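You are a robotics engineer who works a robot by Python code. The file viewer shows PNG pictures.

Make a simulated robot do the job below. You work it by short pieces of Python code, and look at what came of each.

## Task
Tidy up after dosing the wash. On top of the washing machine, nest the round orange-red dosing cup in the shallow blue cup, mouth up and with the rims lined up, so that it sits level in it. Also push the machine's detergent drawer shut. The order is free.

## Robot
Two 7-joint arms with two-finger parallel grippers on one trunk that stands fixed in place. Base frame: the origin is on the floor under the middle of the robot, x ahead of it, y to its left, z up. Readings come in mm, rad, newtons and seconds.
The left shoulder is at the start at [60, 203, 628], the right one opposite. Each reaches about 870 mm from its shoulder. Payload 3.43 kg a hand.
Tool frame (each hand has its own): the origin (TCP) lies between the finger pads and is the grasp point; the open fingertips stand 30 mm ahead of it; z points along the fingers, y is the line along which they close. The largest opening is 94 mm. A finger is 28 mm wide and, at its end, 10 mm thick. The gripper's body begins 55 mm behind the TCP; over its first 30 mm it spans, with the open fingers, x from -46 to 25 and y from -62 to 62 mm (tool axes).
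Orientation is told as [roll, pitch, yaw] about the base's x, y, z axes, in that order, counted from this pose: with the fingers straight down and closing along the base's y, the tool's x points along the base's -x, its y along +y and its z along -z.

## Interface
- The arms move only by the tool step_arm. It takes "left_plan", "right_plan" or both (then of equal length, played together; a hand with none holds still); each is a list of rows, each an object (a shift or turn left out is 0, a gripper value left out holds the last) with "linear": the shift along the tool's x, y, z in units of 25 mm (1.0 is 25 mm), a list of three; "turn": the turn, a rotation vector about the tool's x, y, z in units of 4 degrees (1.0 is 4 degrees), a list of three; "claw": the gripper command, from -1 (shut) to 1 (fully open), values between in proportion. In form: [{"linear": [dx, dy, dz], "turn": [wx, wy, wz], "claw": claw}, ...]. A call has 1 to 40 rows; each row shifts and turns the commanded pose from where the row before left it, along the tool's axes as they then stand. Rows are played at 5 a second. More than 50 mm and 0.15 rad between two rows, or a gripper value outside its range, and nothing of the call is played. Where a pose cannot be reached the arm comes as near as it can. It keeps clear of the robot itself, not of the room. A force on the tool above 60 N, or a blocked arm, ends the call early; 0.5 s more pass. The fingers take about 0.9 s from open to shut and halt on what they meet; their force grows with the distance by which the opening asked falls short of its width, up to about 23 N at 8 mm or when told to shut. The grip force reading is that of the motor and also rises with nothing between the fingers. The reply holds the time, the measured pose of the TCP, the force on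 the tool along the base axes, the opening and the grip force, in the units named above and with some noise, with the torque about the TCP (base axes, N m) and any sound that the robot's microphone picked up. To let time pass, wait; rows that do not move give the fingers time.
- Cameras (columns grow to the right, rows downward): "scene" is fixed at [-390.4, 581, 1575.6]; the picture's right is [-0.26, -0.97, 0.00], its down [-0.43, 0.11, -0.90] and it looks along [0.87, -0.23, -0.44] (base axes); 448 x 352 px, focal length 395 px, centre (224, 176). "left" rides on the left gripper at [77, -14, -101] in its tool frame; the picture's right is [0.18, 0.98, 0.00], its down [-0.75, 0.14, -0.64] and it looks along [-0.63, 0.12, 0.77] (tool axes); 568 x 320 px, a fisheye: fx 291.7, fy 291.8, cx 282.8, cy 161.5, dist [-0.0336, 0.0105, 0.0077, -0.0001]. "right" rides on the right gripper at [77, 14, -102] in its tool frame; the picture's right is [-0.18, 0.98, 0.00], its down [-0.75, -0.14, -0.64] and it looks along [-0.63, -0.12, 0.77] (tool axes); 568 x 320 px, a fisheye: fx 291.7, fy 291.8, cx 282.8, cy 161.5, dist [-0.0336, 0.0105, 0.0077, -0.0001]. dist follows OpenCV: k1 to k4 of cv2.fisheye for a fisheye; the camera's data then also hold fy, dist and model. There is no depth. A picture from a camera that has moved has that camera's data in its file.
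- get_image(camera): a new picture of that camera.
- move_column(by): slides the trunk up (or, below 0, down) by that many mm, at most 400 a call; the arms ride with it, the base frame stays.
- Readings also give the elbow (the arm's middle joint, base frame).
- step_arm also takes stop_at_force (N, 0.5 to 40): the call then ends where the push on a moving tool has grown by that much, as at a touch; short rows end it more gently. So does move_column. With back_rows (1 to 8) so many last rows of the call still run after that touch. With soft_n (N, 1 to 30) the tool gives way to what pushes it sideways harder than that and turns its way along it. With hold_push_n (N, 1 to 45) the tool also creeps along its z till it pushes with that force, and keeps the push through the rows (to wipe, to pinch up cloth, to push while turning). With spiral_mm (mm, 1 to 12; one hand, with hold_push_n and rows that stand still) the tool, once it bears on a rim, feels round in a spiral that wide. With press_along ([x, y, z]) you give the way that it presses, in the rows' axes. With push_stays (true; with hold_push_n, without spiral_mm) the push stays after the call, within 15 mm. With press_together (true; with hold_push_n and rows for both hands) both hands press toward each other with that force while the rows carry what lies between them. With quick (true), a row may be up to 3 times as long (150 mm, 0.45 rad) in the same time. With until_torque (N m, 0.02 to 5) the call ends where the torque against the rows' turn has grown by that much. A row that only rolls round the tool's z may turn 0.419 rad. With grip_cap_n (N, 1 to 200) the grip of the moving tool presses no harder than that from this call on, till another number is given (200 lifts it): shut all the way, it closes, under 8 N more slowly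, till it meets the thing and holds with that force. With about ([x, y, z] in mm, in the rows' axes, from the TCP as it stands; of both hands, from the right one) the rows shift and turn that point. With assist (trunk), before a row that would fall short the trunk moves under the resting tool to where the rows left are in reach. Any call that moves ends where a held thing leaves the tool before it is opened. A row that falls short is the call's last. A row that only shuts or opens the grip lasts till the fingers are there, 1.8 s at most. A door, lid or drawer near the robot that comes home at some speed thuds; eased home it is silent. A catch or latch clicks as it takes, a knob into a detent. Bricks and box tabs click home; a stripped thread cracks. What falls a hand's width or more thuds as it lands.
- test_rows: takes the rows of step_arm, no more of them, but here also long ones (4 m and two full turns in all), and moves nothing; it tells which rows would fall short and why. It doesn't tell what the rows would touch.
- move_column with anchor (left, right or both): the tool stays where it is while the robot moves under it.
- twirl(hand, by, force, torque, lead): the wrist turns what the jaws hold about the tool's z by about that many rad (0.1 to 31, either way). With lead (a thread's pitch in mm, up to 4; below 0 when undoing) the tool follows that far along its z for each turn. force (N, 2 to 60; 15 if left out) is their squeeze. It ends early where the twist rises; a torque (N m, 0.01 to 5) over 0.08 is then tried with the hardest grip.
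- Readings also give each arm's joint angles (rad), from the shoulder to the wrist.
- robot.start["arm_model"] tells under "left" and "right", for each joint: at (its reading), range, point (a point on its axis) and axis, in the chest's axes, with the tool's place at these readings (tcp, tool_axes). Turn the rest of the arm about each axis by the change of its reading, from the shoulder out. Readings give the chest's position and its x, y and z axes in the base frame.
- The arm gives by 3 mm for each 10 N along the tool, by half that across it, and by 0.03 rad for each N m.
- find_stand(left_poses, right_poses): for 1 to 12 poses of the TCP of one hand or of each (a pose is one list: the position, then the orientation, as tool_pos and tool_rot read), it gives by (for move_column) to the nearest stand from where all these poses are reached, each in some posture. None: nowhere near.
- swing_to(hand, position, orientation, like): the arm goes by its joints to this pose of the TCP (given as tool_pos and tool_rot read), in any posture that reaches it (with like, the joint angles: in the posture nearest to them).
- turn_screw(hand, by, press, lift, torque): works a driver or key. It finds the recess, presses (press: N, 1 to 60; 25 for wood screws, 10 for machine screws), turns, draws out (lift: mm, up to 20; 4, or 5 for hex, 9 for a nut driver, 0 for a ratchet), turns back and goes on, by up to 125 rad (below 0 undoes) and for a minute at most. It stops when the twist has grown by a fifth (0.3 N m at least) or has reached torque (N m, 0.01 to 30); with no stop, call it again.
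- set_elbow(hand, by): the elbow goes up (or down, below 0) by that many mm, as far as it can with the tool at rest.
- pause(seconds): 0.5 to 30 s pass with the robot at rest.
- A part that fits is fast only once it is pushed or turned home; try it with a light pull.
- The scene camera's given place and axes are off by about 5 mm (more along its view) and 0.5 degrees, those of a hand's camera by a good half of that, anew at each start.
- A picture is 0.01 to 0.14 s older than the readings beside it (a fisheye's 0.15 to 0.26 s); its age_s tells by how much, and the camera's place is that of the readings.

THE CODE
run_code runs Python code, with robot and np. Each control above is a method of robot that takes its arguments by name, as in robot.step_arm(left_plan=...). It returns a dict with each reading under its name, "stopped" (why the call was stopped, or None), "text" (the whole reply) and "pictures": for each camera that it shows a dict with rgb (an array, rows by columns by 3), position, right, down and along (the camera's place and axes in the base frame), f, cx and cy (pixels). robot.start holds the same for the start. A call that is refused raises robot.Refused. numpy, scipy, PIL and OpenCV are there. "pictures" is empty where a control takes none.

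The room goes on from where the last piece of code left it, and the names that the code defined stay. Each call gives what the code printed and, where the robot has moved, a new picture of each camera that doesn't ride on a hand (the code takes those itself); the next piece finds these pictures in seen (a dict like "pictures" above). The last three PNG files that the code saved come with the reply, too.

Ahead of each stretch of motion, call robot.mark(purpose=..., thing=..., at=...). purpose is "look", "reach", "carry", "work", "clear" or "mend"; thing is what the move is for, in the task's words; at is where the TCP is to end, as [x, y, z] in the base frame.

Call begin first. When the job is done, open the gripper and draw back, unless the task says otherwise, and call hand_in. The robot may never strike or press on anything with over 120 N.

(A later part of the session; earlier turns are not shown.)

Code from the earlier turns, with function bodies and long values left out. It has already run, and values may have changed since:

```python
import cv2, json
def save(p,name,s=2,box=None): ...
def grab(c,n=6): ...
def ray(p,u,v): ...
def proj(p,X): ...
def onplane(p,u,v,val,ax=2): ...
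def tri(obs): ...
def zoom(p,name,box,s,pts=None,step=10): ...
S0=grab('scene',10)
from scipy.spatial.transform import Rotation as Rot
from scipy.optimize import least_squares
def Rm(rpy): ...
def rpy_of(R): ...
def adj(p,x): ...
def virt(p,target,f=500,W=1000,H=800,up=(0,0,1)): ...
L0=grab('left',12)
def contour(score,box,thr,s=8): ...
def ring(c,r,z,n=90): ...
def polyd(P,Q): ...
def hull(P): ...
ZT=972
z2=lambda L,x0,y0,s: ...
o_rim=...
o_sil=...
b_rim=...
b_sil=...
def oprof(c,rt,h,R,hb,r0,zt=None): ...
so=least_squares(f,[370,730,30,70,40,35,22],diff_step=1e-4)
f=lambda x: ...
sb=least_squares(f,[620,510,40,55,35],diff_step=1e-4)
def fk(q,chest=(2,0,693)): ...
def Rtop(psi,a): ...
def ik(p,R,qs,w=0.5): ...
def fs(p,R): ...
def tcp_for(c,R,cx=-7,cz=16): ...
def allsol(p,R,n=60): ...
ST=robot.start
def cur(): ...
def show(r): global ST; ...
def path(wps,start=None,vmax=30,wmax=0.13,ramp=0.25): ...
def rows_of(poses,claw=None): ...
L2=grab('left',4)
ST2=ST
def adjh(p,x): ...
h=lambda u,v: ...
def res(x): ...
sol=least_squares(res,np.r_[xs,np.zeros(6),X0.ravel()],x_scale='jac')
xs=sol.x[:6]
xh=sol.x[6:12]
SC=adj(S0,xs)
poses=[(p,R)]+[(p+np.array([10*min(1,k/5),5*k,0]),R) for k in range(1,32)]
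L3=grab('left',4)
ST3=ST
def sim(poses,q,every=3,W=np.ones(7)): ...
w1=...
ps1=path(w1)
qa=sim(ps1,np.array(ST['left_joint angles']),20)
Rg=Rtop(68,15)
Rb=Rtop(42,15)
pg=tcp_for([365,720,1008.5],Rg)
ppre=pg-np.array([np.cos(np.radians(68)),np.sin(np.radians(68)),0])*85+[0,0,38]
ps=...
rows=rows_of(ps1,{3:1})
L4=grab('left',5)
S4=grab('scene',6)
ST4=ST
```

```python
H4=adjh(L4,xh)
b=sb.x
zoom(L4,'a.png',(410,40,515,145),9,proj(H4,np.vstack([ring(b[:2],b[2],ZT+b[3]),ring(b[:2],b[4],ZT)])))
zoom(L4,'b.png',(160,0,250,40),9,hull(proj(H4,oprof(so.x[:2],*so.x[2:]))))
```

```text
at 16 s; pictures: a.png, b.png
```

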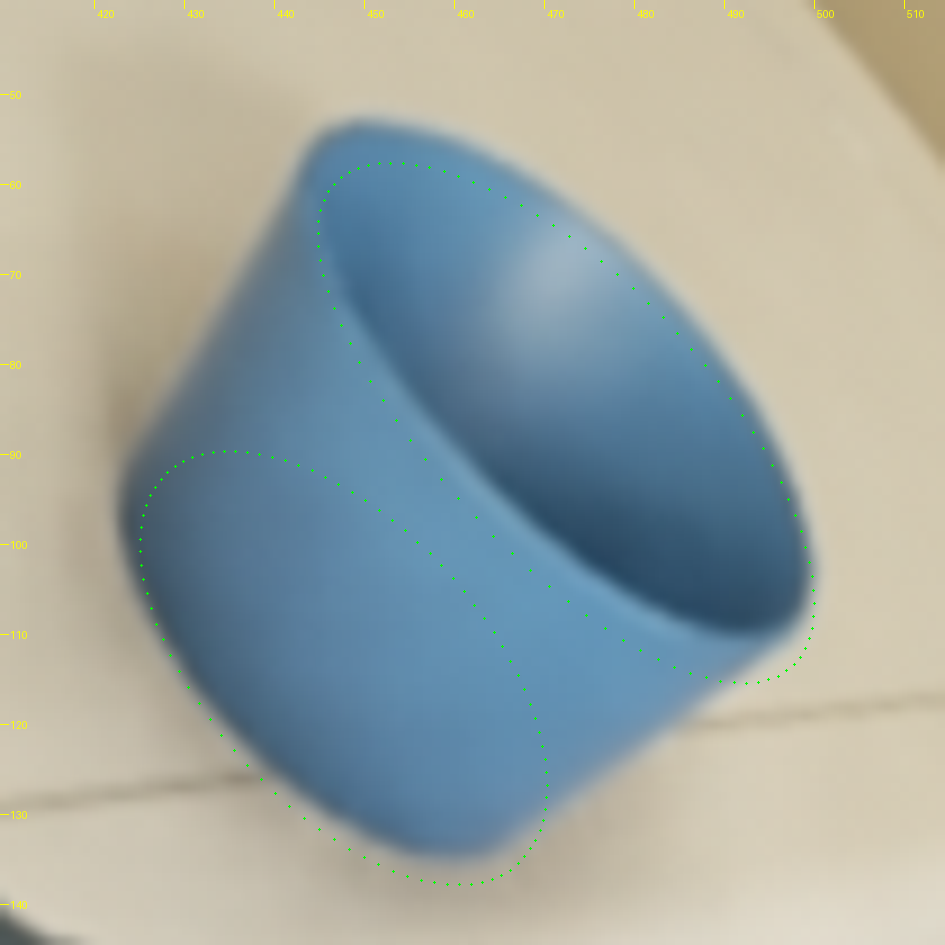

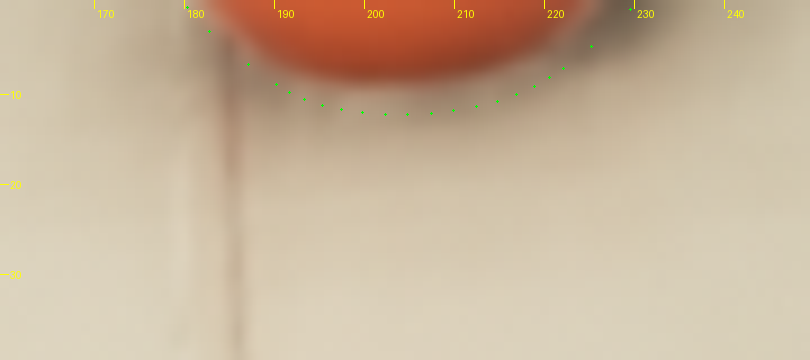

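```python
pg=tcp_for([363,723,1009],Rg); ppre=pg-np.array([np.cos(np.radians(68)),np.sin(np.radians(68)),0])*80+[0,0,36]
qa=np.array(ST['left_joint angles'])
qb,e=ik(ppre,Rg,np.array([0.35,-0.3,-0.05,1.6,-1.4,1.0,-2.0]),0.5*np.array([5,1,1,1,1,1,1])); print(qb,e)
for t in np.linspace(0,1,6): print(fk(qa+(qb-qa)*t)[0])
robot.mark(purpose='reach',thing='orange-red dosing cup',at=pg.tolist())
show(robot.swing_to(hand='left',position=ppre.tolist(),orientation=rpy_of(Rg).tolist(),like=qb.tolist()))
L5=grab('left',6); S5=grab('scene',6); ST5=ST
save(L5,'b.png',2); zoom(S5,'c.png',(40,120,330,352),4,step=20)
```

```text
[ 0.35 -0.32 -0.06  1.56 -1.36  0.82 -2.1 ] 0.0003938126865305525
[ 376.07  439.81 1067.44]
[ 381.44  485.14 1056.36]
[ 378.13  528.62 1048.91]
[ 367.23  569.   1046.05]
[ 350.    605.17 1048.33]
[ 327.92  636.18 1055.9 ]
stopped None
t: 18.4
left_tool_pos: [328.4, 636.2, 1055.5]
left_tool_rot: [-0.001, 1.308, -1.955]
left_force: [-0.4, 0.3, -0.7]
left_torque: [-0.03, 0.0, 0.04]
left_opening: 93.6
left_grip_force: 0.1
left_joint angles: [0.351, -0.321, -0.058, 1.553, -1.354, 0.819, -2.103]
left_elbow: [-9.8, 295.2, 1018.7]
trunk travel left (down, up): [-249.0, 1.0]
chest position: [1.7, 1.1, 692.7]
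chest axes: [[1.0, 0.0, -0.0013], [0.0, 1.0, -0.0007], [0.0013, 0.0007, 1.0]]
at 18 s; pictures: scene, b.png, c.png
```

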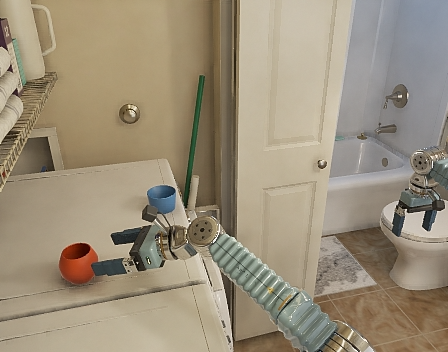

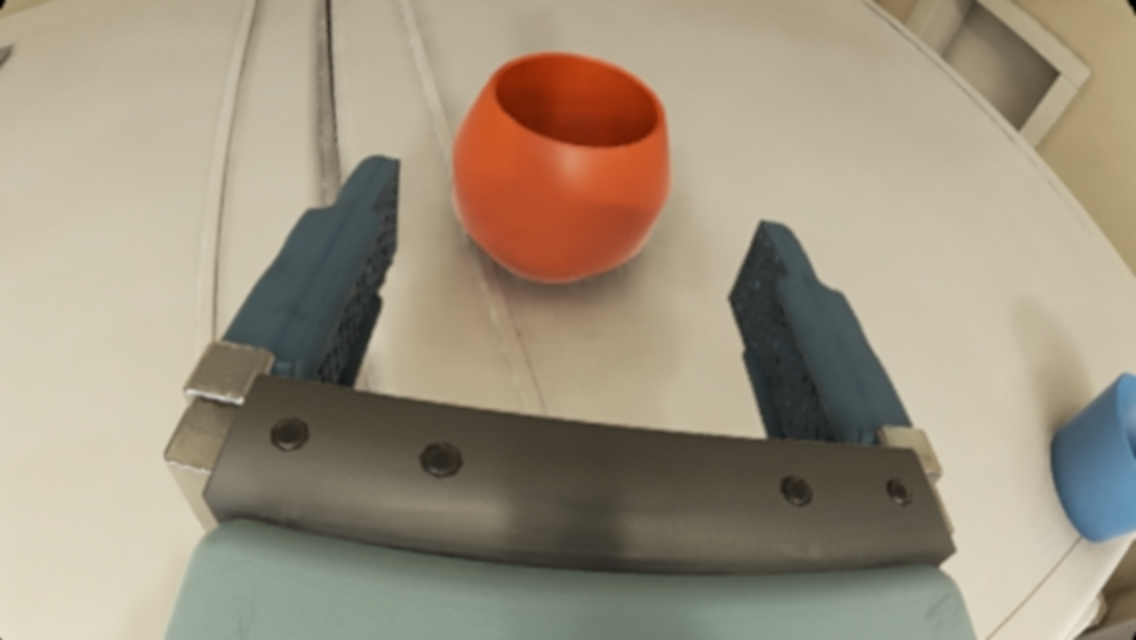

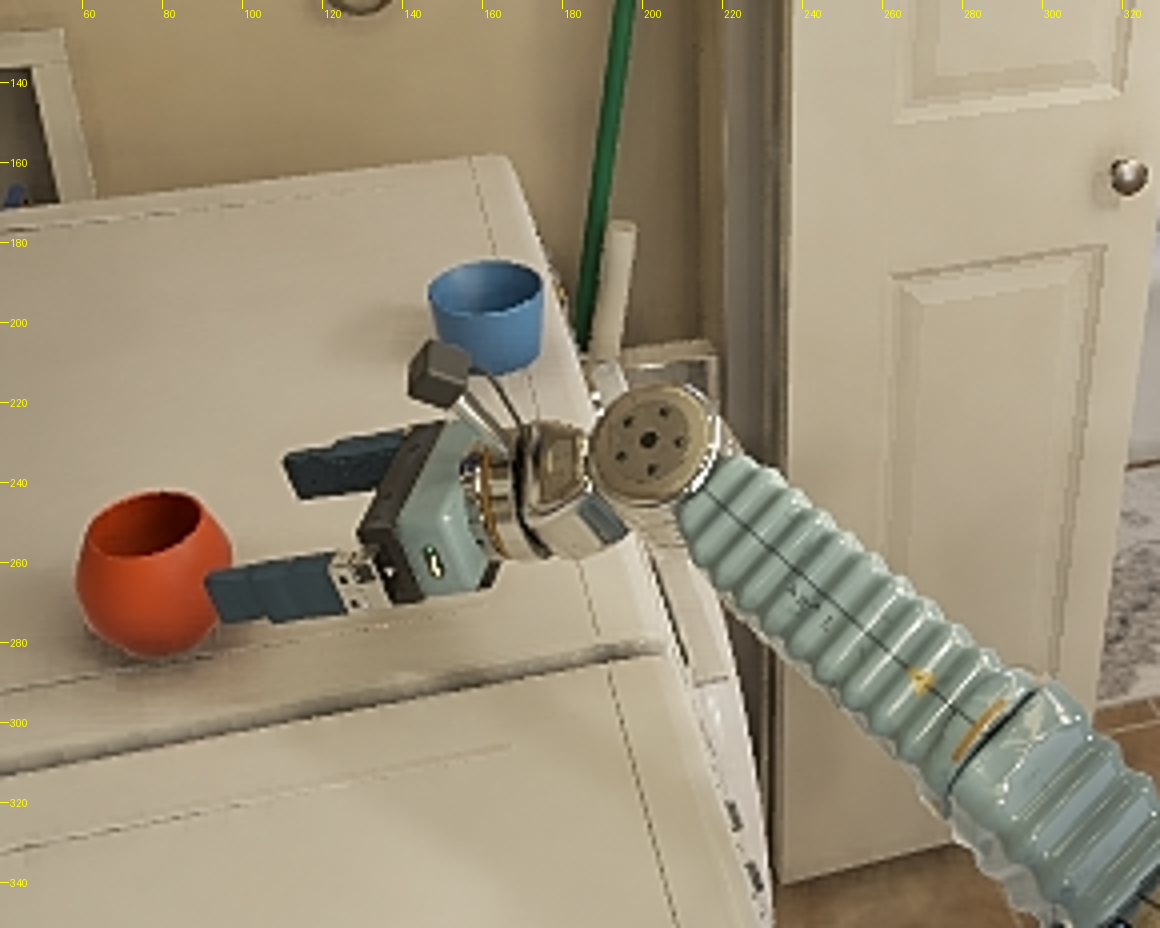

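```python
g=L5['rgb'].astype(float); co5=contour(g[...,0]-g[...,1],(210,15,350,155),72)[::16]
cb5=contour(g[...,2]-g[...,0],(510,175,568,285),22)[::16]; cb5=cb5[cb5[:,0]<565]
g=L4['rgb'].astype(float); cb4=contour(g[...,2]-g[...,0],(410,40,515,145),20)[::16]
co4=contour(g[...,0]-g[...,1],(170,0,240,20),72)[::12]; co4=co4[co4[:,1]>1]
g=L3['rgb'].astype(float); cb3=contour(g[...,2]-g[...,0],(500,0,568,35),22)[::12]; cb3=cb3[(cb3[:,1]>1)&(cb3[:,0]<560)]
zoom(L5,'a.png',(210,15,350,155),7,co5)
def tips(st,op=None):
    p,R=np.array(st['left_tool_pos']),Rm(st['left_tool_rot']); w=st['left_opening']/2
    return np.array([p+R@np.array(v) for v in [(14,w,30),(-14,w,30),(14,-w,30),(-14,-w-8,30)]])
zoom(S5,'b.png',(80,220,150,285),13,proj(SC,tips(ST5)))
zoom(S4,'c.png',(170,190,240,255),13,proj(SC,tips(ST4)))
```

```text
at 18 s; pictures: a.png, b.png, c.png
```

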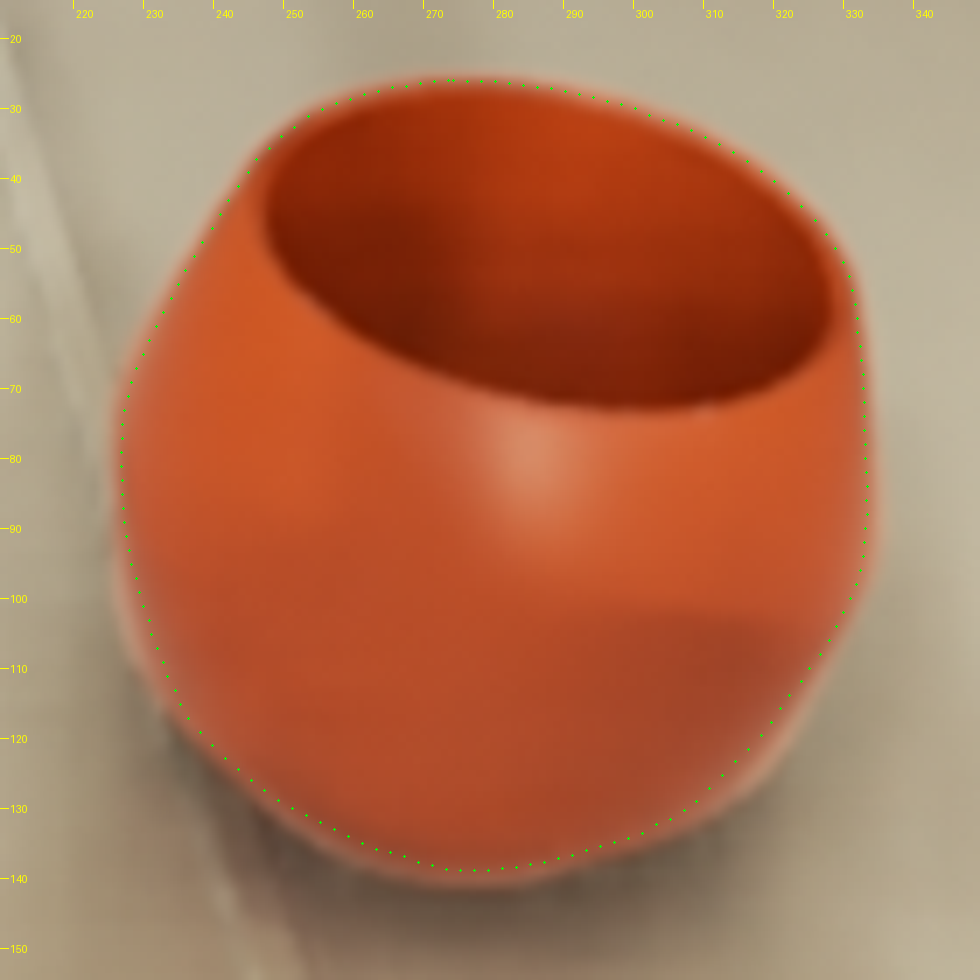

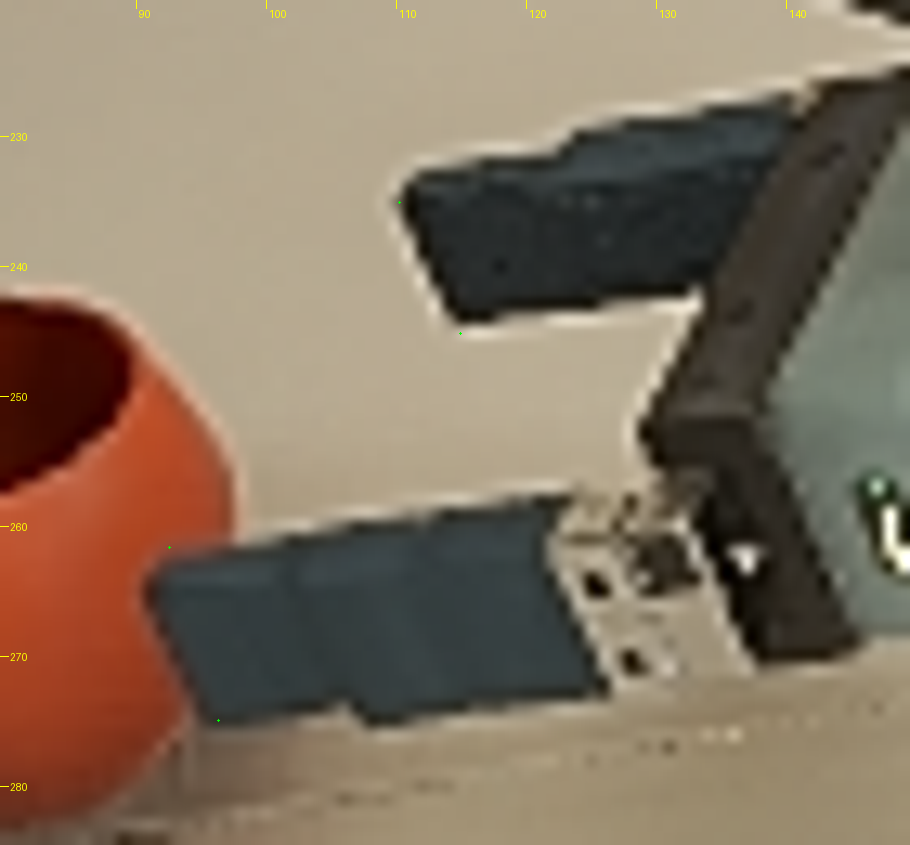

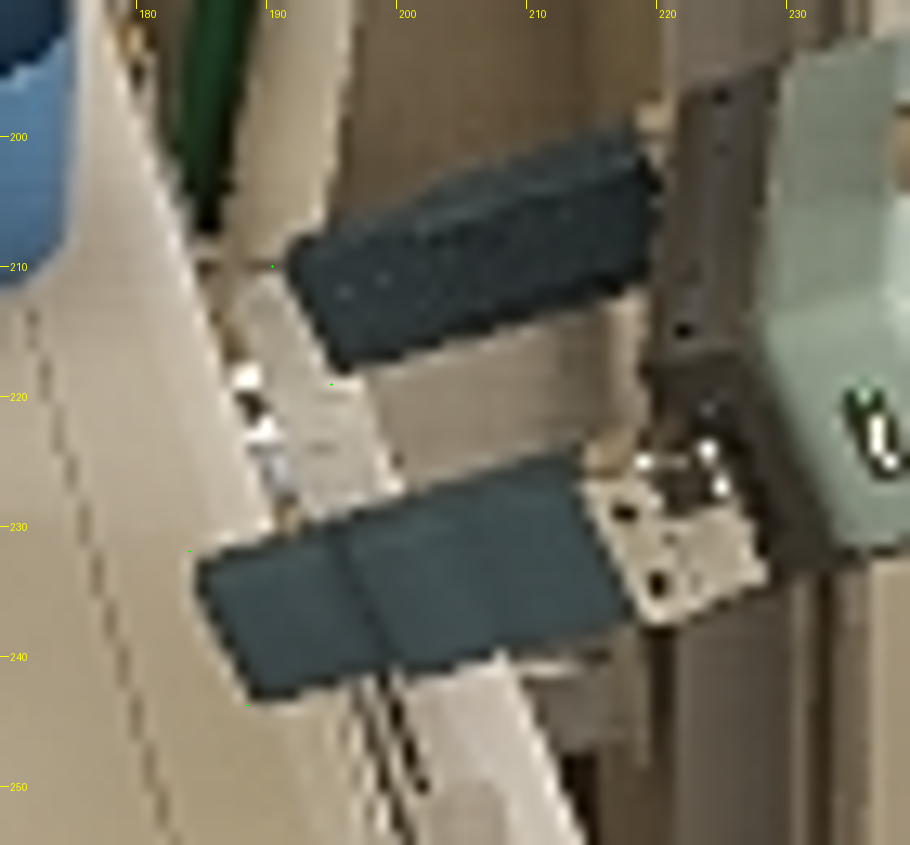

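```python
o5_sil=z2([(480,77),(400,84),(320,106),(268,143),(220,210),(170,292),(125,378),(113,450),(113,540),(120,630),(150,700),(200,762),(260,815),(320,855),(400,880),(470,890),(540,885),(610,862),(690,832),(750,795),(800,735),(840,660),(872,580),(879,510),(873,420),(866,330),(848,258),(800,195),(735,148),(650,108),(560,85)],210,15,7)
o5_in=z2([(265,210),(283,265),(340,322),(420,369),(520,398),(620,410),(710,405),(785,378),(825,335),(832,300),(815,238),(755,175),(680,133),(580,100),(480,88),(400,94),(325,120),(280,163)],210,15,7)
b4_in=z2([(335,265),(375,345),(440,435),(520,515),(600,575),(680,617),(745,632)],410,40,9)
FR=np.array([0,.1,.22,.36,.5,.62,.8,1.])
def omodel(c,zt,hh,rs): return np.vstack([ring(c,r,zt+f_*hh,60) for r,f_ in zip(rs,FR)])
def bmodel(c,zt,rt,hh,r0): return np.vstack([ring(c,rt,zt+hh),ring(c,r0,zt)])
tip_sc=np.vstack([tips(ST5)[[0,1,3]],tips(ST4)[[0,1,3]]])
tip_uv=np.vstack([z2([(400,200),(455,325),(212,727)],80,220,13),z2([(285,262),(338,376),(255,703)],170,190,13)])
Xf=sol.x[12:].copy()
def unpack(x):
    return dict(xs=x[:6],xh=x[6:12],zt=x[12],oc=x[13:15],oh=x[15],ors=x[16:24],oin=x[24],bc=x[25:27],brt=x[27],bh=x[28],br0=x[29],bin=x[30],n4=x[31:37],n5=x[37:43],X=x[43:])
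def res2(x):
    m=unpack(x); s=adj(S0,m['xs']); h4=adj(adjh(L4,m['xh']),m['n4']); h5=adj(adjh(L5,m['xh']),m['n5']); h3=adjh(L3,m['xh'])
    O=omodel(m['oc'],m['zt'],m['oh'],m['ors']); B=bmodel(m['bc'],m['zt'],m['brt'],m['bh'],m['br0'])
    sl=np.diff(m['ors'])/np.diff(FR*m['oh'])
    return np.r_[res(np.r_[x[:12],m['X']]),((proj(s,tip_sc)-tip_uv)/.7).ravel(),
      polyd(hull(proj(s,O)),o_sil)/.5,polyd(proj(s,ring(m['oc'],(m['oin']+m['ors'][-1])/2,m['zt']+m['oh'])),o_rim)/.5,
      polyd(hull(proj(h5,O)),o5_sil)/.7,polyd(proj(h5,ring(m['oc'],m['oin'],m['zt']+m['oh'])),o5_in)/.5,polyd(hull(proj(h4,O)),co4[::5]+[0,1])/1.5,
      polyd(hull(proj(s,B)),b_sil)/.5,polyd(proj(s,ring(m['bc'],m['brt']-.3,m['zt']+m['bh'])),b_rim)/.5,
      polyd(hull(proj(h4,B)),cb4[::4])/.8,polyd(proj(h4,ring(m['bc'],m['bin'],m['zt']+m['bh'])),b4_in)/.7,polyd(hull(proj(h5,B)),cb5[::4])/1.,polyd(hull(proj(h3,B)),cb3[::4])/2,
      m['n4'][:3]/.002,m['n4'][3:]/.6,m['n5'][:3]/.002,m['n5'][3:]/.6,np.diff(sl,2)/.2,np.maximum(np.diff(sl),0)/.02]
x0=np.r_[xs,xh,972,363,723,72.5,[24,30,36,40,41,40,36,30],28.5,620,513,40.7,53,35.4,39.2,np.zeros(12),Xf]
s2=least_squares(res2,x0,x_scale='jac',max_nfev=40); M=unpack(s2.x)
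for k,v in M.items():
    if k!='X': print(k,np.round(v,3) if k not in('xs','xh','n4','n5') else (np.degrees(v[:3]),v[3:]))
print(np.std(s2.fun)); sd=np.sqrt(np.diag(np.linalg.inv(s2.jac.T@s2.jac))); print(sd[12:31])
h5=adj(adjh(L5,M['xh']),M['n5'])
zoom(L5,'a.png',(210,15,350,155),7,proj(h5,omodel(M['oc'],M['zt'],M['oh'],M['ors'])))
```

```text
xs (array([0.34, 0.29, 0.26]), array([ 2.93,  3.45, -2.24]))
xh (array([-0.14, -0.31, -0.  ]), array([-0.51, -0.65,  1.52]))
zt 977.613
oc [361.48 721.85]
oh 72.324
ors [24.27 30.16 35.92 40.23 41.12 40.45 36.32 30.39]
oin 27.882
bc [613.48 511.79]
brt 40.509
bh 52.925
br0 34.217
bin 37.743
n4 (array([ 0.1 , -0.04,  0.06]), array([-0.08,  0.35,  0.4 ]))
n5 (array([-0.07,  0.  ,  0.02]), array([-0.09,  0.17, -0.27]))
0.5326383492600417
[1.12 0.95 0.83 1.01 1.3  0.87 0.64 0.4  0.33 0.3  0.37 0.29 0.18 1.4
 0.72 0.34 0.6  0.43 0.69]
at 18 s; pictures: a.png
```

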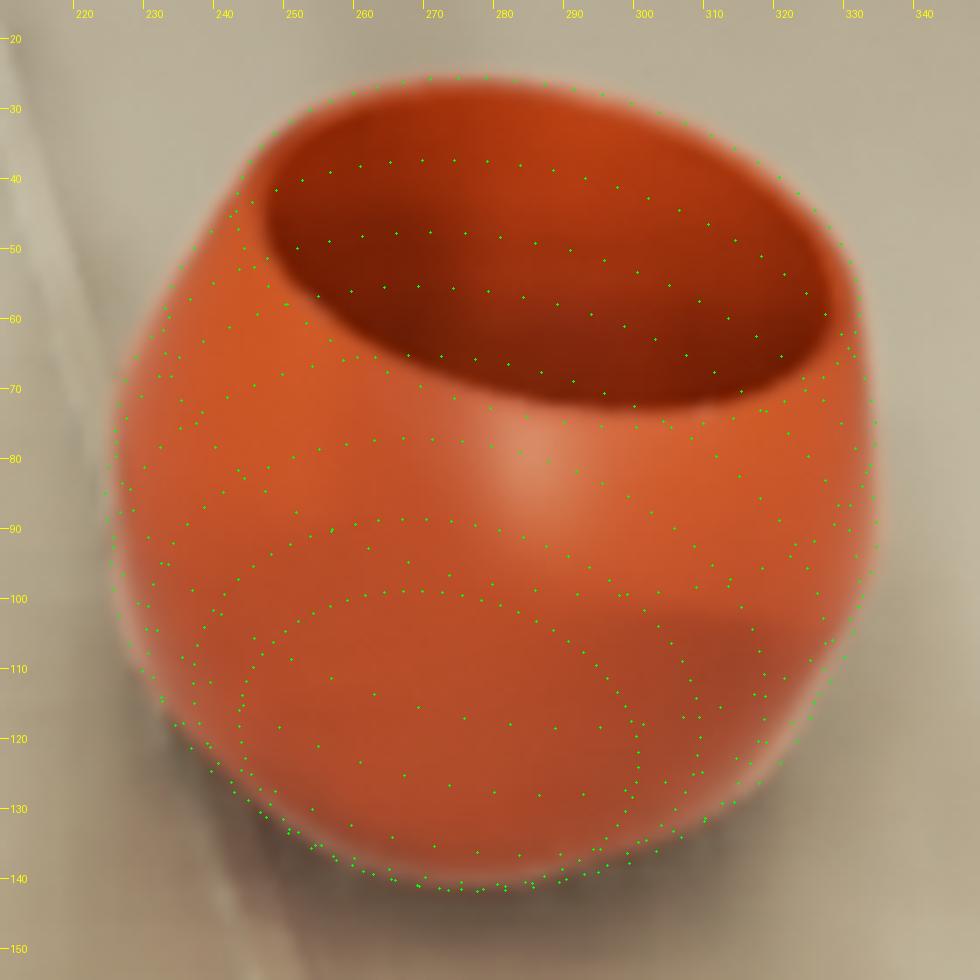

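```python
xh=M['xh']; SC=adj(S0,M['xs']); ZT=M['zt']
oc=np.array([*M['oc'],ZT+36.2])-M['n5'][3:]
pg=tcp_for(oc,Rg,-6,14); print(pg)
robot.mark(purpose='reach',thing='orange-red dosing cup',at=pg.tolist())
rows=rows_of(path([(pg,Rg)],vmax=14,ramp=0.3)); print(len(rows),robot.test_rows(left_plan=rows)['text'])
show(robot.step_arm(left_plan=rows))
L6=grab('left',6); S6=grab('scene',6); ST6=ST
zoom(L6,'b.png',(120,0,450,250),3.4,np.vstack([hull(proj(adjh(L6,xh),omodel(M['oc'],ZT,M['oh'],M['ors']))),proj(adjh(L6,xh),ring(M['oc'],M['oin'],ZT+M['oh']))]),step=20); zoom(S6,'c.png',(40,170,240,330),5,step=20)
```

```text
[ 357.09  710.59 1023.5 ]
9 every row is in reach
stopped None
t: 20.5
left_tool_pos: [357.2, 710.3, 1023.6]
left_tool_rot: [-0.001, 1.308, -1.954]
left_force: [0.0, -1.0, 0.0]
left_torque: [0.04, -0.01, -0.01]
left_opening: 93.6
left_grip_force: 0.0
left_joint angles: [0.387, -0.145, -0.222, 1.419, -1.293, 0.618, -2.117]
left_elbow: [42.7, 323.0, 1015.7]
left joints allow a turn about the tool's z of: [0.873, -5.061]
trunk travel left (down, up): [-249.0, 1.0]
chest position: [1.8, 1.2, 692.7]
chest axes: [[1.0, 0.0, -0.0015], [0.0, 1.0, -0.0009], [0.0015, 0.0009, 1.0]]
at 21 s; pictures: scene, b.png, c.png
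```

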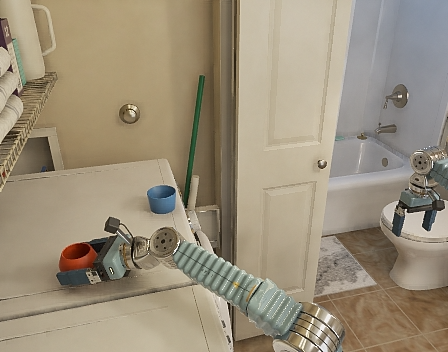

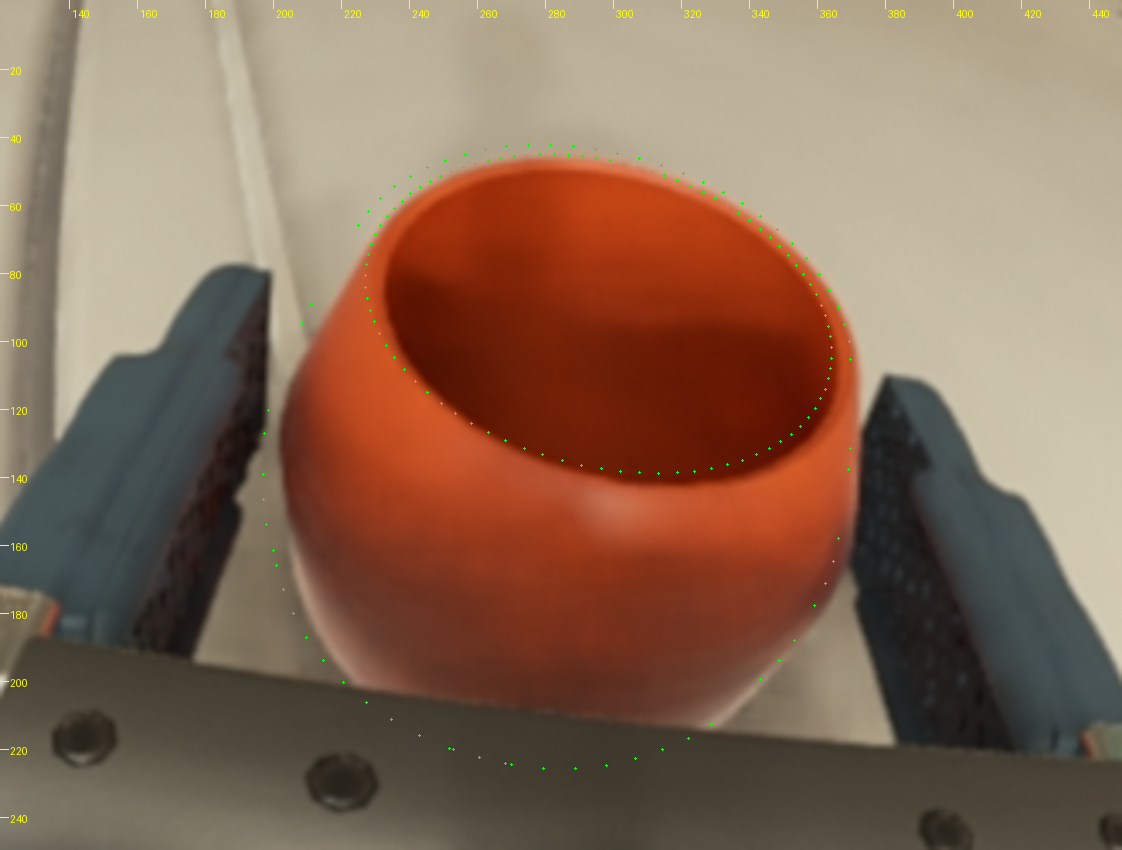

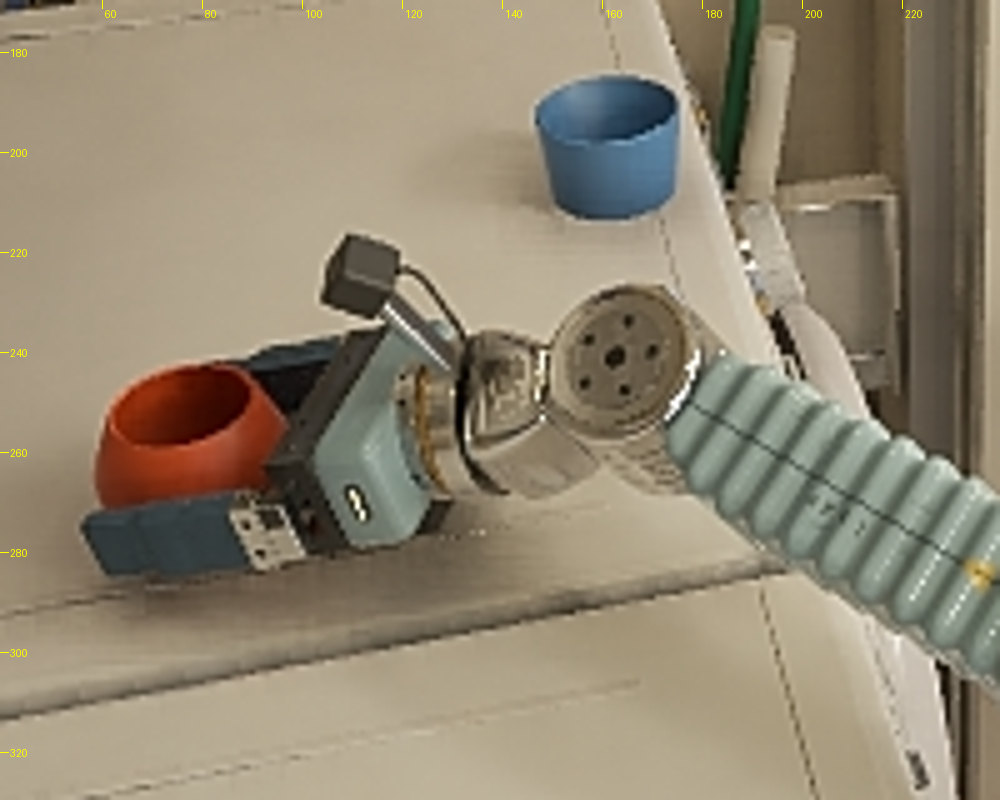

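```python
def edge_refine(p,curve,chan=lambda g:g[...,0],w=7,sign=1):
    g=chan(p['rgb'].astype(np.float32)); c=curve.mean(0); T=np.roll(curve,-1,0)-np.roll(curve,1,0); N=np.c_[T[:,1],-T[:,0]]; N/=np.linalg.norm(N,axis=1)[:,None]
    N*=np.sign(((curve-c)*N).sum(1))[:,None]; s=np.arange(-w,w+.01,.25); out=[];st=[]
    for P,n in zip(curve,N):
        Q=(P+s[:,None]*n).astype(np.float32); v=cv2.remap(g,Q[:,:1],Q[:,1:],cv2.INTER_CUBIC).ravel()
        d=sign*np.convolve(np.gradient(v),np.ones(5)/5,'same'); i=d.argmax(); out.append(P+s[i]*n); st.append(d[i]*4)
    return np.array(out),np.array(st)
o6_in,stg=edge_refine(L6,proj(adjh(L6,xh),ring(M['oc'],M['oin']*.975,ZT+M['oh'],30))+[3,3.5],w=2.5); print(stg.round())
o6_sil=z2([(540,156),(450,177),(385,225),(340,295),(300,365),(280,440),(289,540),(312,625),(345,678),(725,718),(780,660),(830,595),(853,530),(860,440),(858,350),(815,275),(740,212),(640,168)],120,0,3.4)
def res3(x):
    m=unpack(x[6:]); h6=adj(adjh(L6,m['xh']),x[:6]); O=omodel(m['oc'],m['zt'],m['oh'],m['ors'])
    return np.r_[res2(x[6:]),polyd(hull(proj(h6,O)),o6_sil)/.8,polyd(proj(h6,ring(m['oc'],m['oin'],m['zt']+m['oh'])),o6_in)/.6,x[:3]/.002,x[3:6]/.6]
s3=least_squares(res3,np.r_[np.zeros(6),s2.x],x_scale='jac',max_nfev=30); M=unpack(s3.x[6:]); M['n6']=s3.x[:6]
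for k,v in M.items():
    if k!='X': print(k,np.round(v,3) if k not in('xs','xh','n4','n5','n6') else (np.degrees(v[:3]),v[3:]))
print(np.std(s3.fun)); xh=M['xh']; SC=adj(S0,M['xs']); ZT=M['zt']
h6=adj(adjh(L6,xh),M['n6'])
zoom(L6,'b.png',(120,0,450,250),3.4,np.vstack([hull(proj(h6,omodel(M['oc'],ZT,M['oh'],M['ors']))),proj(h6,ring(M['oc'],M['oin'],ZT+M['oh'])),proj(adjh(L6,xh),tips(ST6))]),step=20)
p,R=cur(); print('equator in tool',R.T@(np.array([*M['oc'],ZT+M['oh']/2])-M['n6'][3:]-p))
```

```text
[24. 22. 19. 17. 14. 15. 17. 20. 16. 20. 17. 21. 17. 22. 34. 35. 34. 40.
 32. 27. 26. 33. 36. 29. 28. 31. 27. 25. 28. 22.]
xs (array([0.31, 0.25, 0.22]), array([ 3.  ,  4.3 , -3.43]))
xh (array([-0.26, -0.21,  0.01]), array([-0.77, -1.04,  1.79]))
zt 977.496
oc [362.76 722.  ]
oh 71.109
ors [25.33 31.09 36.61 40.21 40.6  40.54 36.49 30.48]
oin 27.751
bc [613.42 511.46]
brt 40.489
bh 52.951
br0 34.072
bin 37.626
n4 (array([ 0.1 , -0.03,  0.05]), array([-0.03,  0.38,  0.34]))
n5 (array([-0.11,  0.  , -0.02]), array([ 0.79,  0.22, -1.04]))
n6 (array([ 0.04, -0.04,  0.04]), array([-0.85,  0.11,  0.99]))
0.5912397195875907
equator in tool [-7.73  1.63 15.7 ]
at 21 s; pictures: b.png
```

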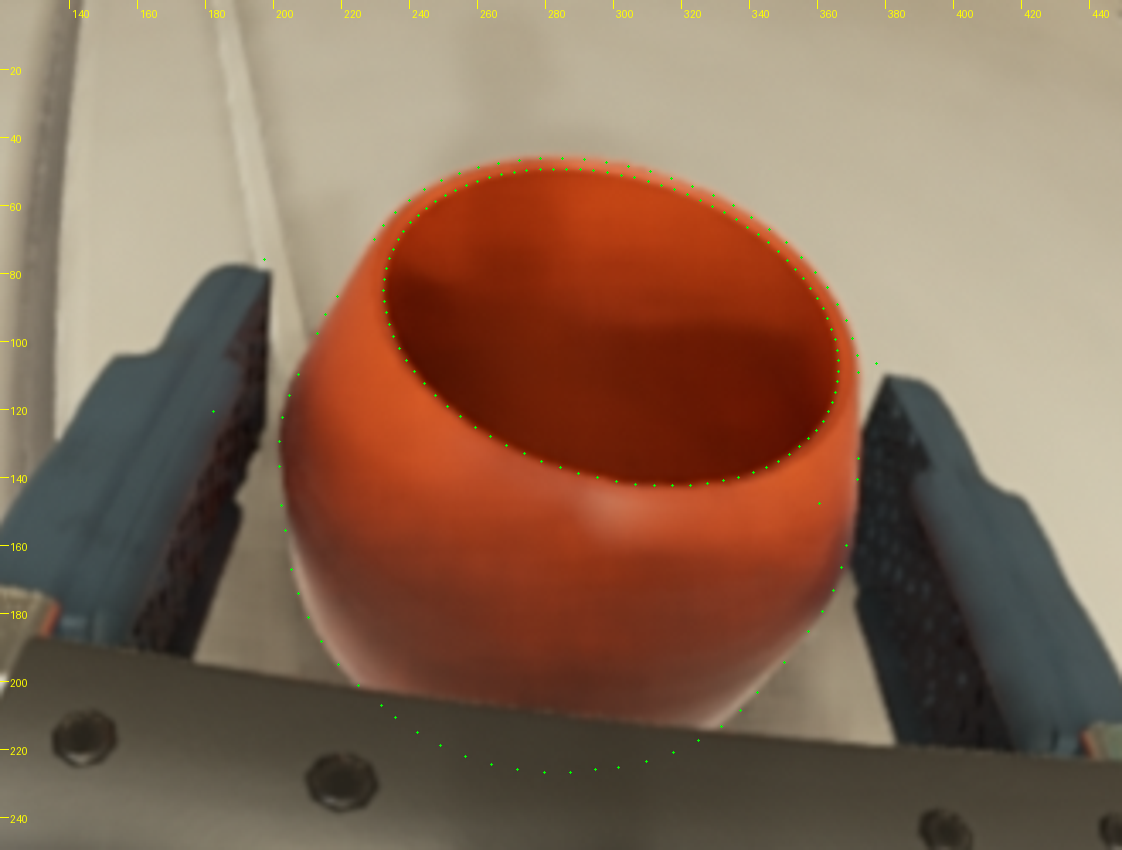

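```python
p,R=cur(); tgt=p+np.array([0,0,-2.0])+R[:,1]*1.0
robot.mark(purpose='reach',thing='orange-red dosing cup',at=tgt.tolist())
rows=rows_of([(p,R),(tgt,R)])+[{'claw':-1}]
show(robot.step_arm(left_plan=rows,grip_cap_n=12))
L7=grab('left',6); S7=grab('scene',6); ST7=ST
def fit_rim(p,c0,r,w=7,fix_r=True,n=40,mask=None):
    x=np.r_[c0,0,0]
    def rg(x,n=90): return ring([0,0],r,0,n)@Rot.from_rotvec([x[3],x[4],0]).as_matrix().T+x[:3]
    for ww in (w,2.0):
        e,st=edge_refine(p,proj(p,rg(x,n)),w=ww); e=e[st>6]
        s=least_squares(lambda x:polyd(proj(p,rg(x)),e),x,loss='soft_l1',f_scale=.5,x_scale=[1,1,1,.02,.02]); x=s.x
    return x,np.std(s.fun),e
c6=np.array([*M['oc'],ZT+M['oh']])
for L,st in ((L6,ST6),(L7,ST7)):
    x,e,E=fit_rim(adjh(L,xh),c6,M['oin']); print(x[:3],np.degrees(x[3:]),e,Rm(st['left_tool_rot']).T@(x[:3]-st['left_tool_pos']))
zoom(L7,'b.png',(120,0,450,250),3.4,E,step=20)
```

```text
stopped None
t: 22.1
left_tool_pos: [357.4, 710.3, 1023.2]
left_tool_rot: [-0.005, 1.306, -1.956]
left_force: [-1.2, 0.3, 2.0]
left_torque: [0.01, -0.02, 0.0]
left_opening: 81.0
left_grip_force: 10.8
left_joint angles: [0.387, -0.145, -0.22, 1.422, -1.297, 0.621, -2.112]
left_elbow: [42.7, 323.0, 1015.7]
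left joints allow a turn about the tool's z of: [0.873, -5.061]
trunk travel left (down, up): [-249.0, 1.0]
chest position: [1.7, 1.1, 692.7]
chest axes: [[1.0, 0.0, -0.0013], [0.0, 1.0, -0.0007], [0.0013, 0.0007, 1.0]]
[ 363.57  721.78 1047.56] [-0.19  0.12] 0.18330965750388686 [26.52  1.62  6.35]
[ 365.15  719.42 1048.43] [0.06 0.15] 0.16254017890395903 [27.33  3.78  4.34]
at 22 s; pictures: scene, b.png
```

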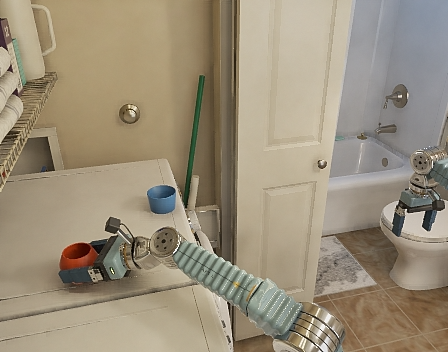

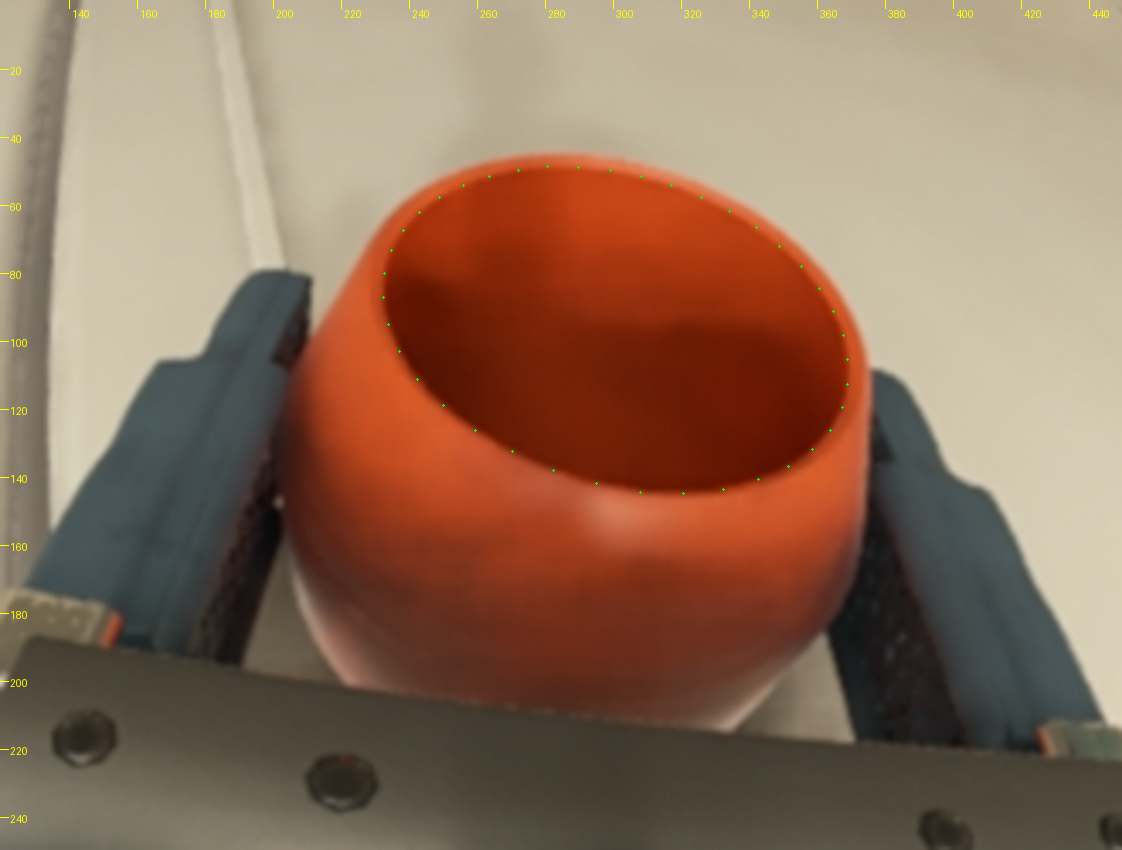

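```python
def fresh(n=5):
    global ST
    rs=[robot.get_image(camera='left') for i in range(n)]; r=dict(rs[-1])
    if 'left_tool_pos' not in r: print(r.keys()); return None
    for k in ('left_tool_pos','left_tool_rot','left_force','left_opening','left_grip_force'): r[k]=np.mean([q[k] for q in rs],0)
    ST=r; return r
r=fresh()
if r: print(r['left_tool_pos'],np.round(r['left_tool_rot'],4).tolist(),r['left_force'],r['left_opening'],r['left_grip_force'])
for L,st in ((L0,robot.start),(L4,ST4),(L5,ST5),(L6,ST6),(L7,ST7),(L7,ST)):
    R=Rm(st['left_tool_rot']); print(R.T@(L['position']-st['left_tool_pos']),np.round(R.T@L['along'],4).tolist())
p,R=cur(); print(R.T@(x[:3]-p))
```

```text
dict_keys(['stopped', 'text', 'taken', 'pictures'])
[  75.42  -15.03 -100.53] [-0.6322, 0.1172, 0.7659]
[  76.23  -13.37 -103.19] [-0.631, 0.1175, 0.7668]
[  77.66  -14.37 -102.02] [-0.6285, 0.1169, 0.7689]
[  76.05  -14.09 -102.21] [-0.6306, 0.1177, 0.7671]
[  75.53  -12.23 -101.59] [-0.6299, 0.1181, 0.7677]
[  75.53  -12.23 -101.59] [-0.6299, 0.1181, 0.7677]
[27.33  3.78  4.34]
at 22 s; pictures: none, as the robot has not moved
```

```python
CAMT=np.array([76.5,-14.1,-101.5])
pairs=((L0,robot.start),(L2,ST2),(L3,ST3),(L4,ST4),(L5,ST5),(L6,ST6),(L7,ST7))
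CB=Rot.from_matrix([Rm(st['left_tool_rot']).T@np.stack([L['right'],L['down'],L['along']],1) for L,st in pairs]).mean().as_matrix()
def cam_at(p,R,L=L7):
    q=dict(L); q['position']=p+R@CAMT; q['right'],q['down'],q['along']=(R@CB).T; return q
rimT=np.array([28.0,0.5,4.6])
bc=np.array([*M['bc'],ZT+M['bh']])
Rb=Rtop(42,15.1)
pab=bc+[0,0,M['oh']+11]-Rb@rimT; print(pab)
p,R=cur()
ps=path([(p+[3,-3,35],R),(np.array([415,660,pab[2]]),Rtop(62,15.1)),(pab,Rb)])
print(robot.test_rows(left_plan=rows_of(ps))['text'])
sim(ps,np.array(ST['left_joint angles']),4)
allp=[]
for fr_ in (0.45,0.6,0.75):
    pp=np.array([415,660,pab[2]])*(1-fr_)+pab*fr_; allp.append(proj(adjh(cam_at(pp,Rtop(46,15.1)),xh),ring(bc,40.5,bc[2]))); print(pp)
zoom(L7,'b.png',(0,0,568,320),2,np.vstack(allp),step=40)
```

```text
[ 604.37  503.98 1086.72]
every row is in reach
0 [ 357.4  710.3 1023.2] 0.0 [ 0.39 -0.14 -0.22  1.42 -1.29  0.62 -2.12] el [  45.43  323.47 1017.16] fo [ 115.43  393.46 1059.76]
4 [ 370.97  697.89 1071.43] 0.0 [ 0.33 -0.1  -0.2   1.23 -1.14  0.72 -2.33] el [  58.72  327.79 1015.87] fo [ 123.77  391.43 1073.59]
8 [ 463.95  618.72 1086.72] 0.0 [ 0.21 -0.02 -0.06  1.17 -1.19  0.81 -2.32] el [  89.86  328.71 1014.2 ] fo [ 165.02  374.02 1076.74]
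12 [ 556.03  542.82 1086.72] 0.0 [ 0.11  0.13  0.03  1.07 -1.21  0.84 -2.33] el [ 140.32  325.13 1006.95] fo [ 220.93  355.98 1071.47]
16 [ 604.37  503.98 1086.72] 0.0 [ 0.06  0.24  0.07  0.95 -1.19  0.85 -2.37] el [176.75 318.62 997.91] fo [ 257.27  343.94 1064.91]
[ 500.22  589.79 1086.72]
[ 528.62  566.39 1086.72]
[ 557.03  542.98 1086.72]
at 22 s; pictures: scene, b.png
```

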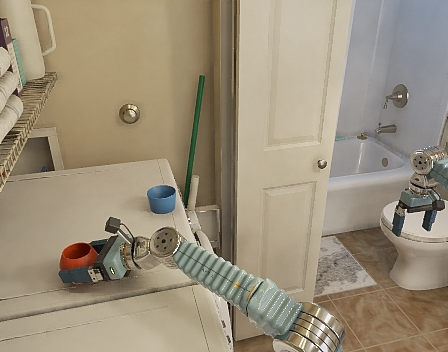

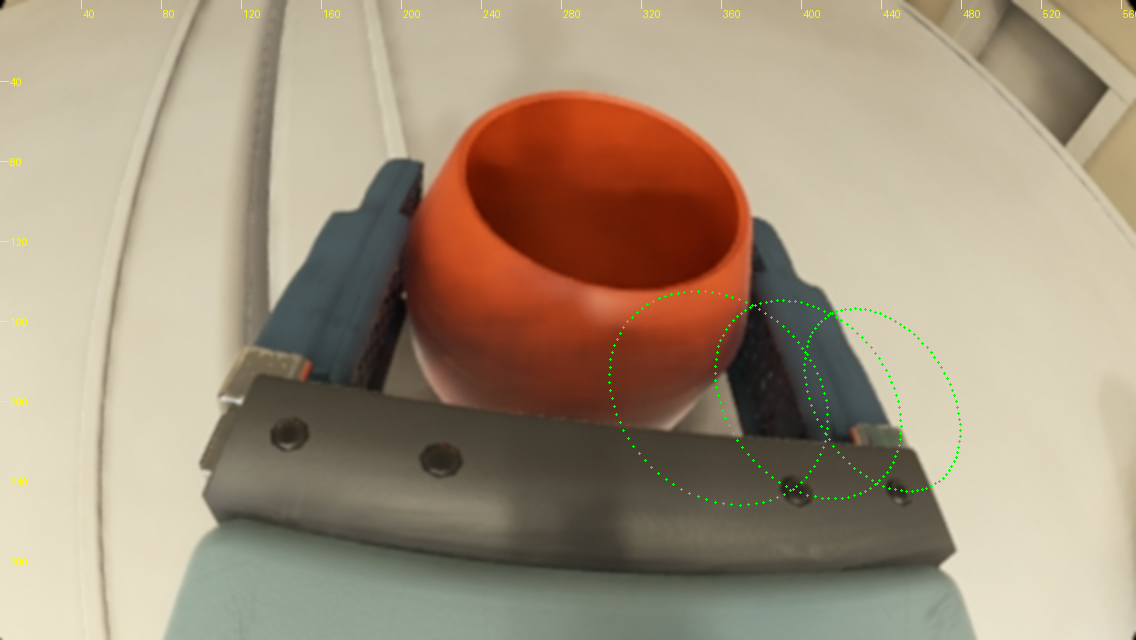

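```python
p,R=cur()
pv=np.array([490,548,pab[2]]); Rb=Rtop(40,15.1)
ps=path([(p+[2,-4,35],R),(np.array([400,650,pab[2]-3]),Rtop(60,15.1)),(pv,Rb)],vmax=26,wmax=0.08)
rows=rows_of(ps); print(len(rows),robot.test_rows(left_plan=rows)['text']); sim(ps,np.array(ST['left_joint angles']),4)
robot.mark(purpose='carry',thing='orange-red dosing cup',at=(pab-[0,0,31]).tolist())
show(robot.step_arm(left_plan=rows))
L8=grab('left',6); S8=grab('scene',8); ST8=ST
p,R=cur(); H8=adjh(cam_at(p,R,L8),xh)
x,e,E=fit_rim(H8,p+R@rimT,M['oin']); print(x[:3],np.degrees(x[3:]),e,R.T@(x[:3]-p))
zoom(L8,'b.png',(160,0,520,250),3.2,np.vstack([E,proj(H8,ring(bc,40.5,bc[2]))]),step=20); zoom(S8,'c.png',(100,130,300,290),5,step=20)
```

```text
13 every row is in reach
0 [ 357.4  710.3 1023.2] 0.0 [ 0.39 -0.14 -0.22  1.42 -1.29  0.62 -2.12] el [  45.43  323.47 1017.16] fo [ 115.43  393.46 1059.76]
4 [ 367.66  693.9  1070.49] 0.0 [ 0.33 -0.12 -0.2   1.26 -1.14  0.71 -2.33] el [  51.69  325.5  1016.63] fo [ 117.21  389.16 1073.79]
8 [ 431.58  611.49 1085.58] 0.0 [ 0.22 -0.14 -0.08  1.3  -1.11  0.73 -2.39] el [  47.74  321.19 1018.1 ] fo [ 122.48  369.24 1079.09]
12 [ 487.17  550.87 1086.72] 0.0 [ 0.15 -0.11 -0.04  1.31 -1.01  0.68 -2.5 ] el [  59.66  322.28 1017.96] fo [ 139.45  360.81 1079.3 ]
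13 [ 490.    548.   1086.72] 0.0 [ 0.14 -0.1  -0.04  1.31 -1.01  0.68 -2.5 ] el [  60.71  322.37 1017.93] fo [ 140.69  360.48 1079.28]
stopped None
t: 24.9
left_tool_pos: [490.0, 546.2, 1085.3]
left_tool_rot: [-0.015, 1.313, -2.461]
left_force: [-0.1, -0.2, -0.1]
left_torque: [0.0, 0.01, 0.0]
left_opening: 81.0
left_grip_force: 10.8
left_joint angles: [0.14, -0.112, -0.035, 1.312, -1.018, 0.677, -2.498]
left_elbow: [55.8, 319.6, 1019.9]
left joints allow a turn about the tool's z of: [0.524, -5.585]
trunk travel left (down, up): [-249.0, 1.0]
chest position: [2.0, 1.0, 692.7]
chest axes: [[1.0, 0.0, -0.0017], [0.0, 1.0, -0.0006], [0.0017, 0.0006, 1.0]]
[ 500.18  552.08 1111.4 ] [0.54 0.12] 0.14747040075788137 [28.2   1.9   4.55]
at 25 s; pictures: scene, b.png, c.png
```

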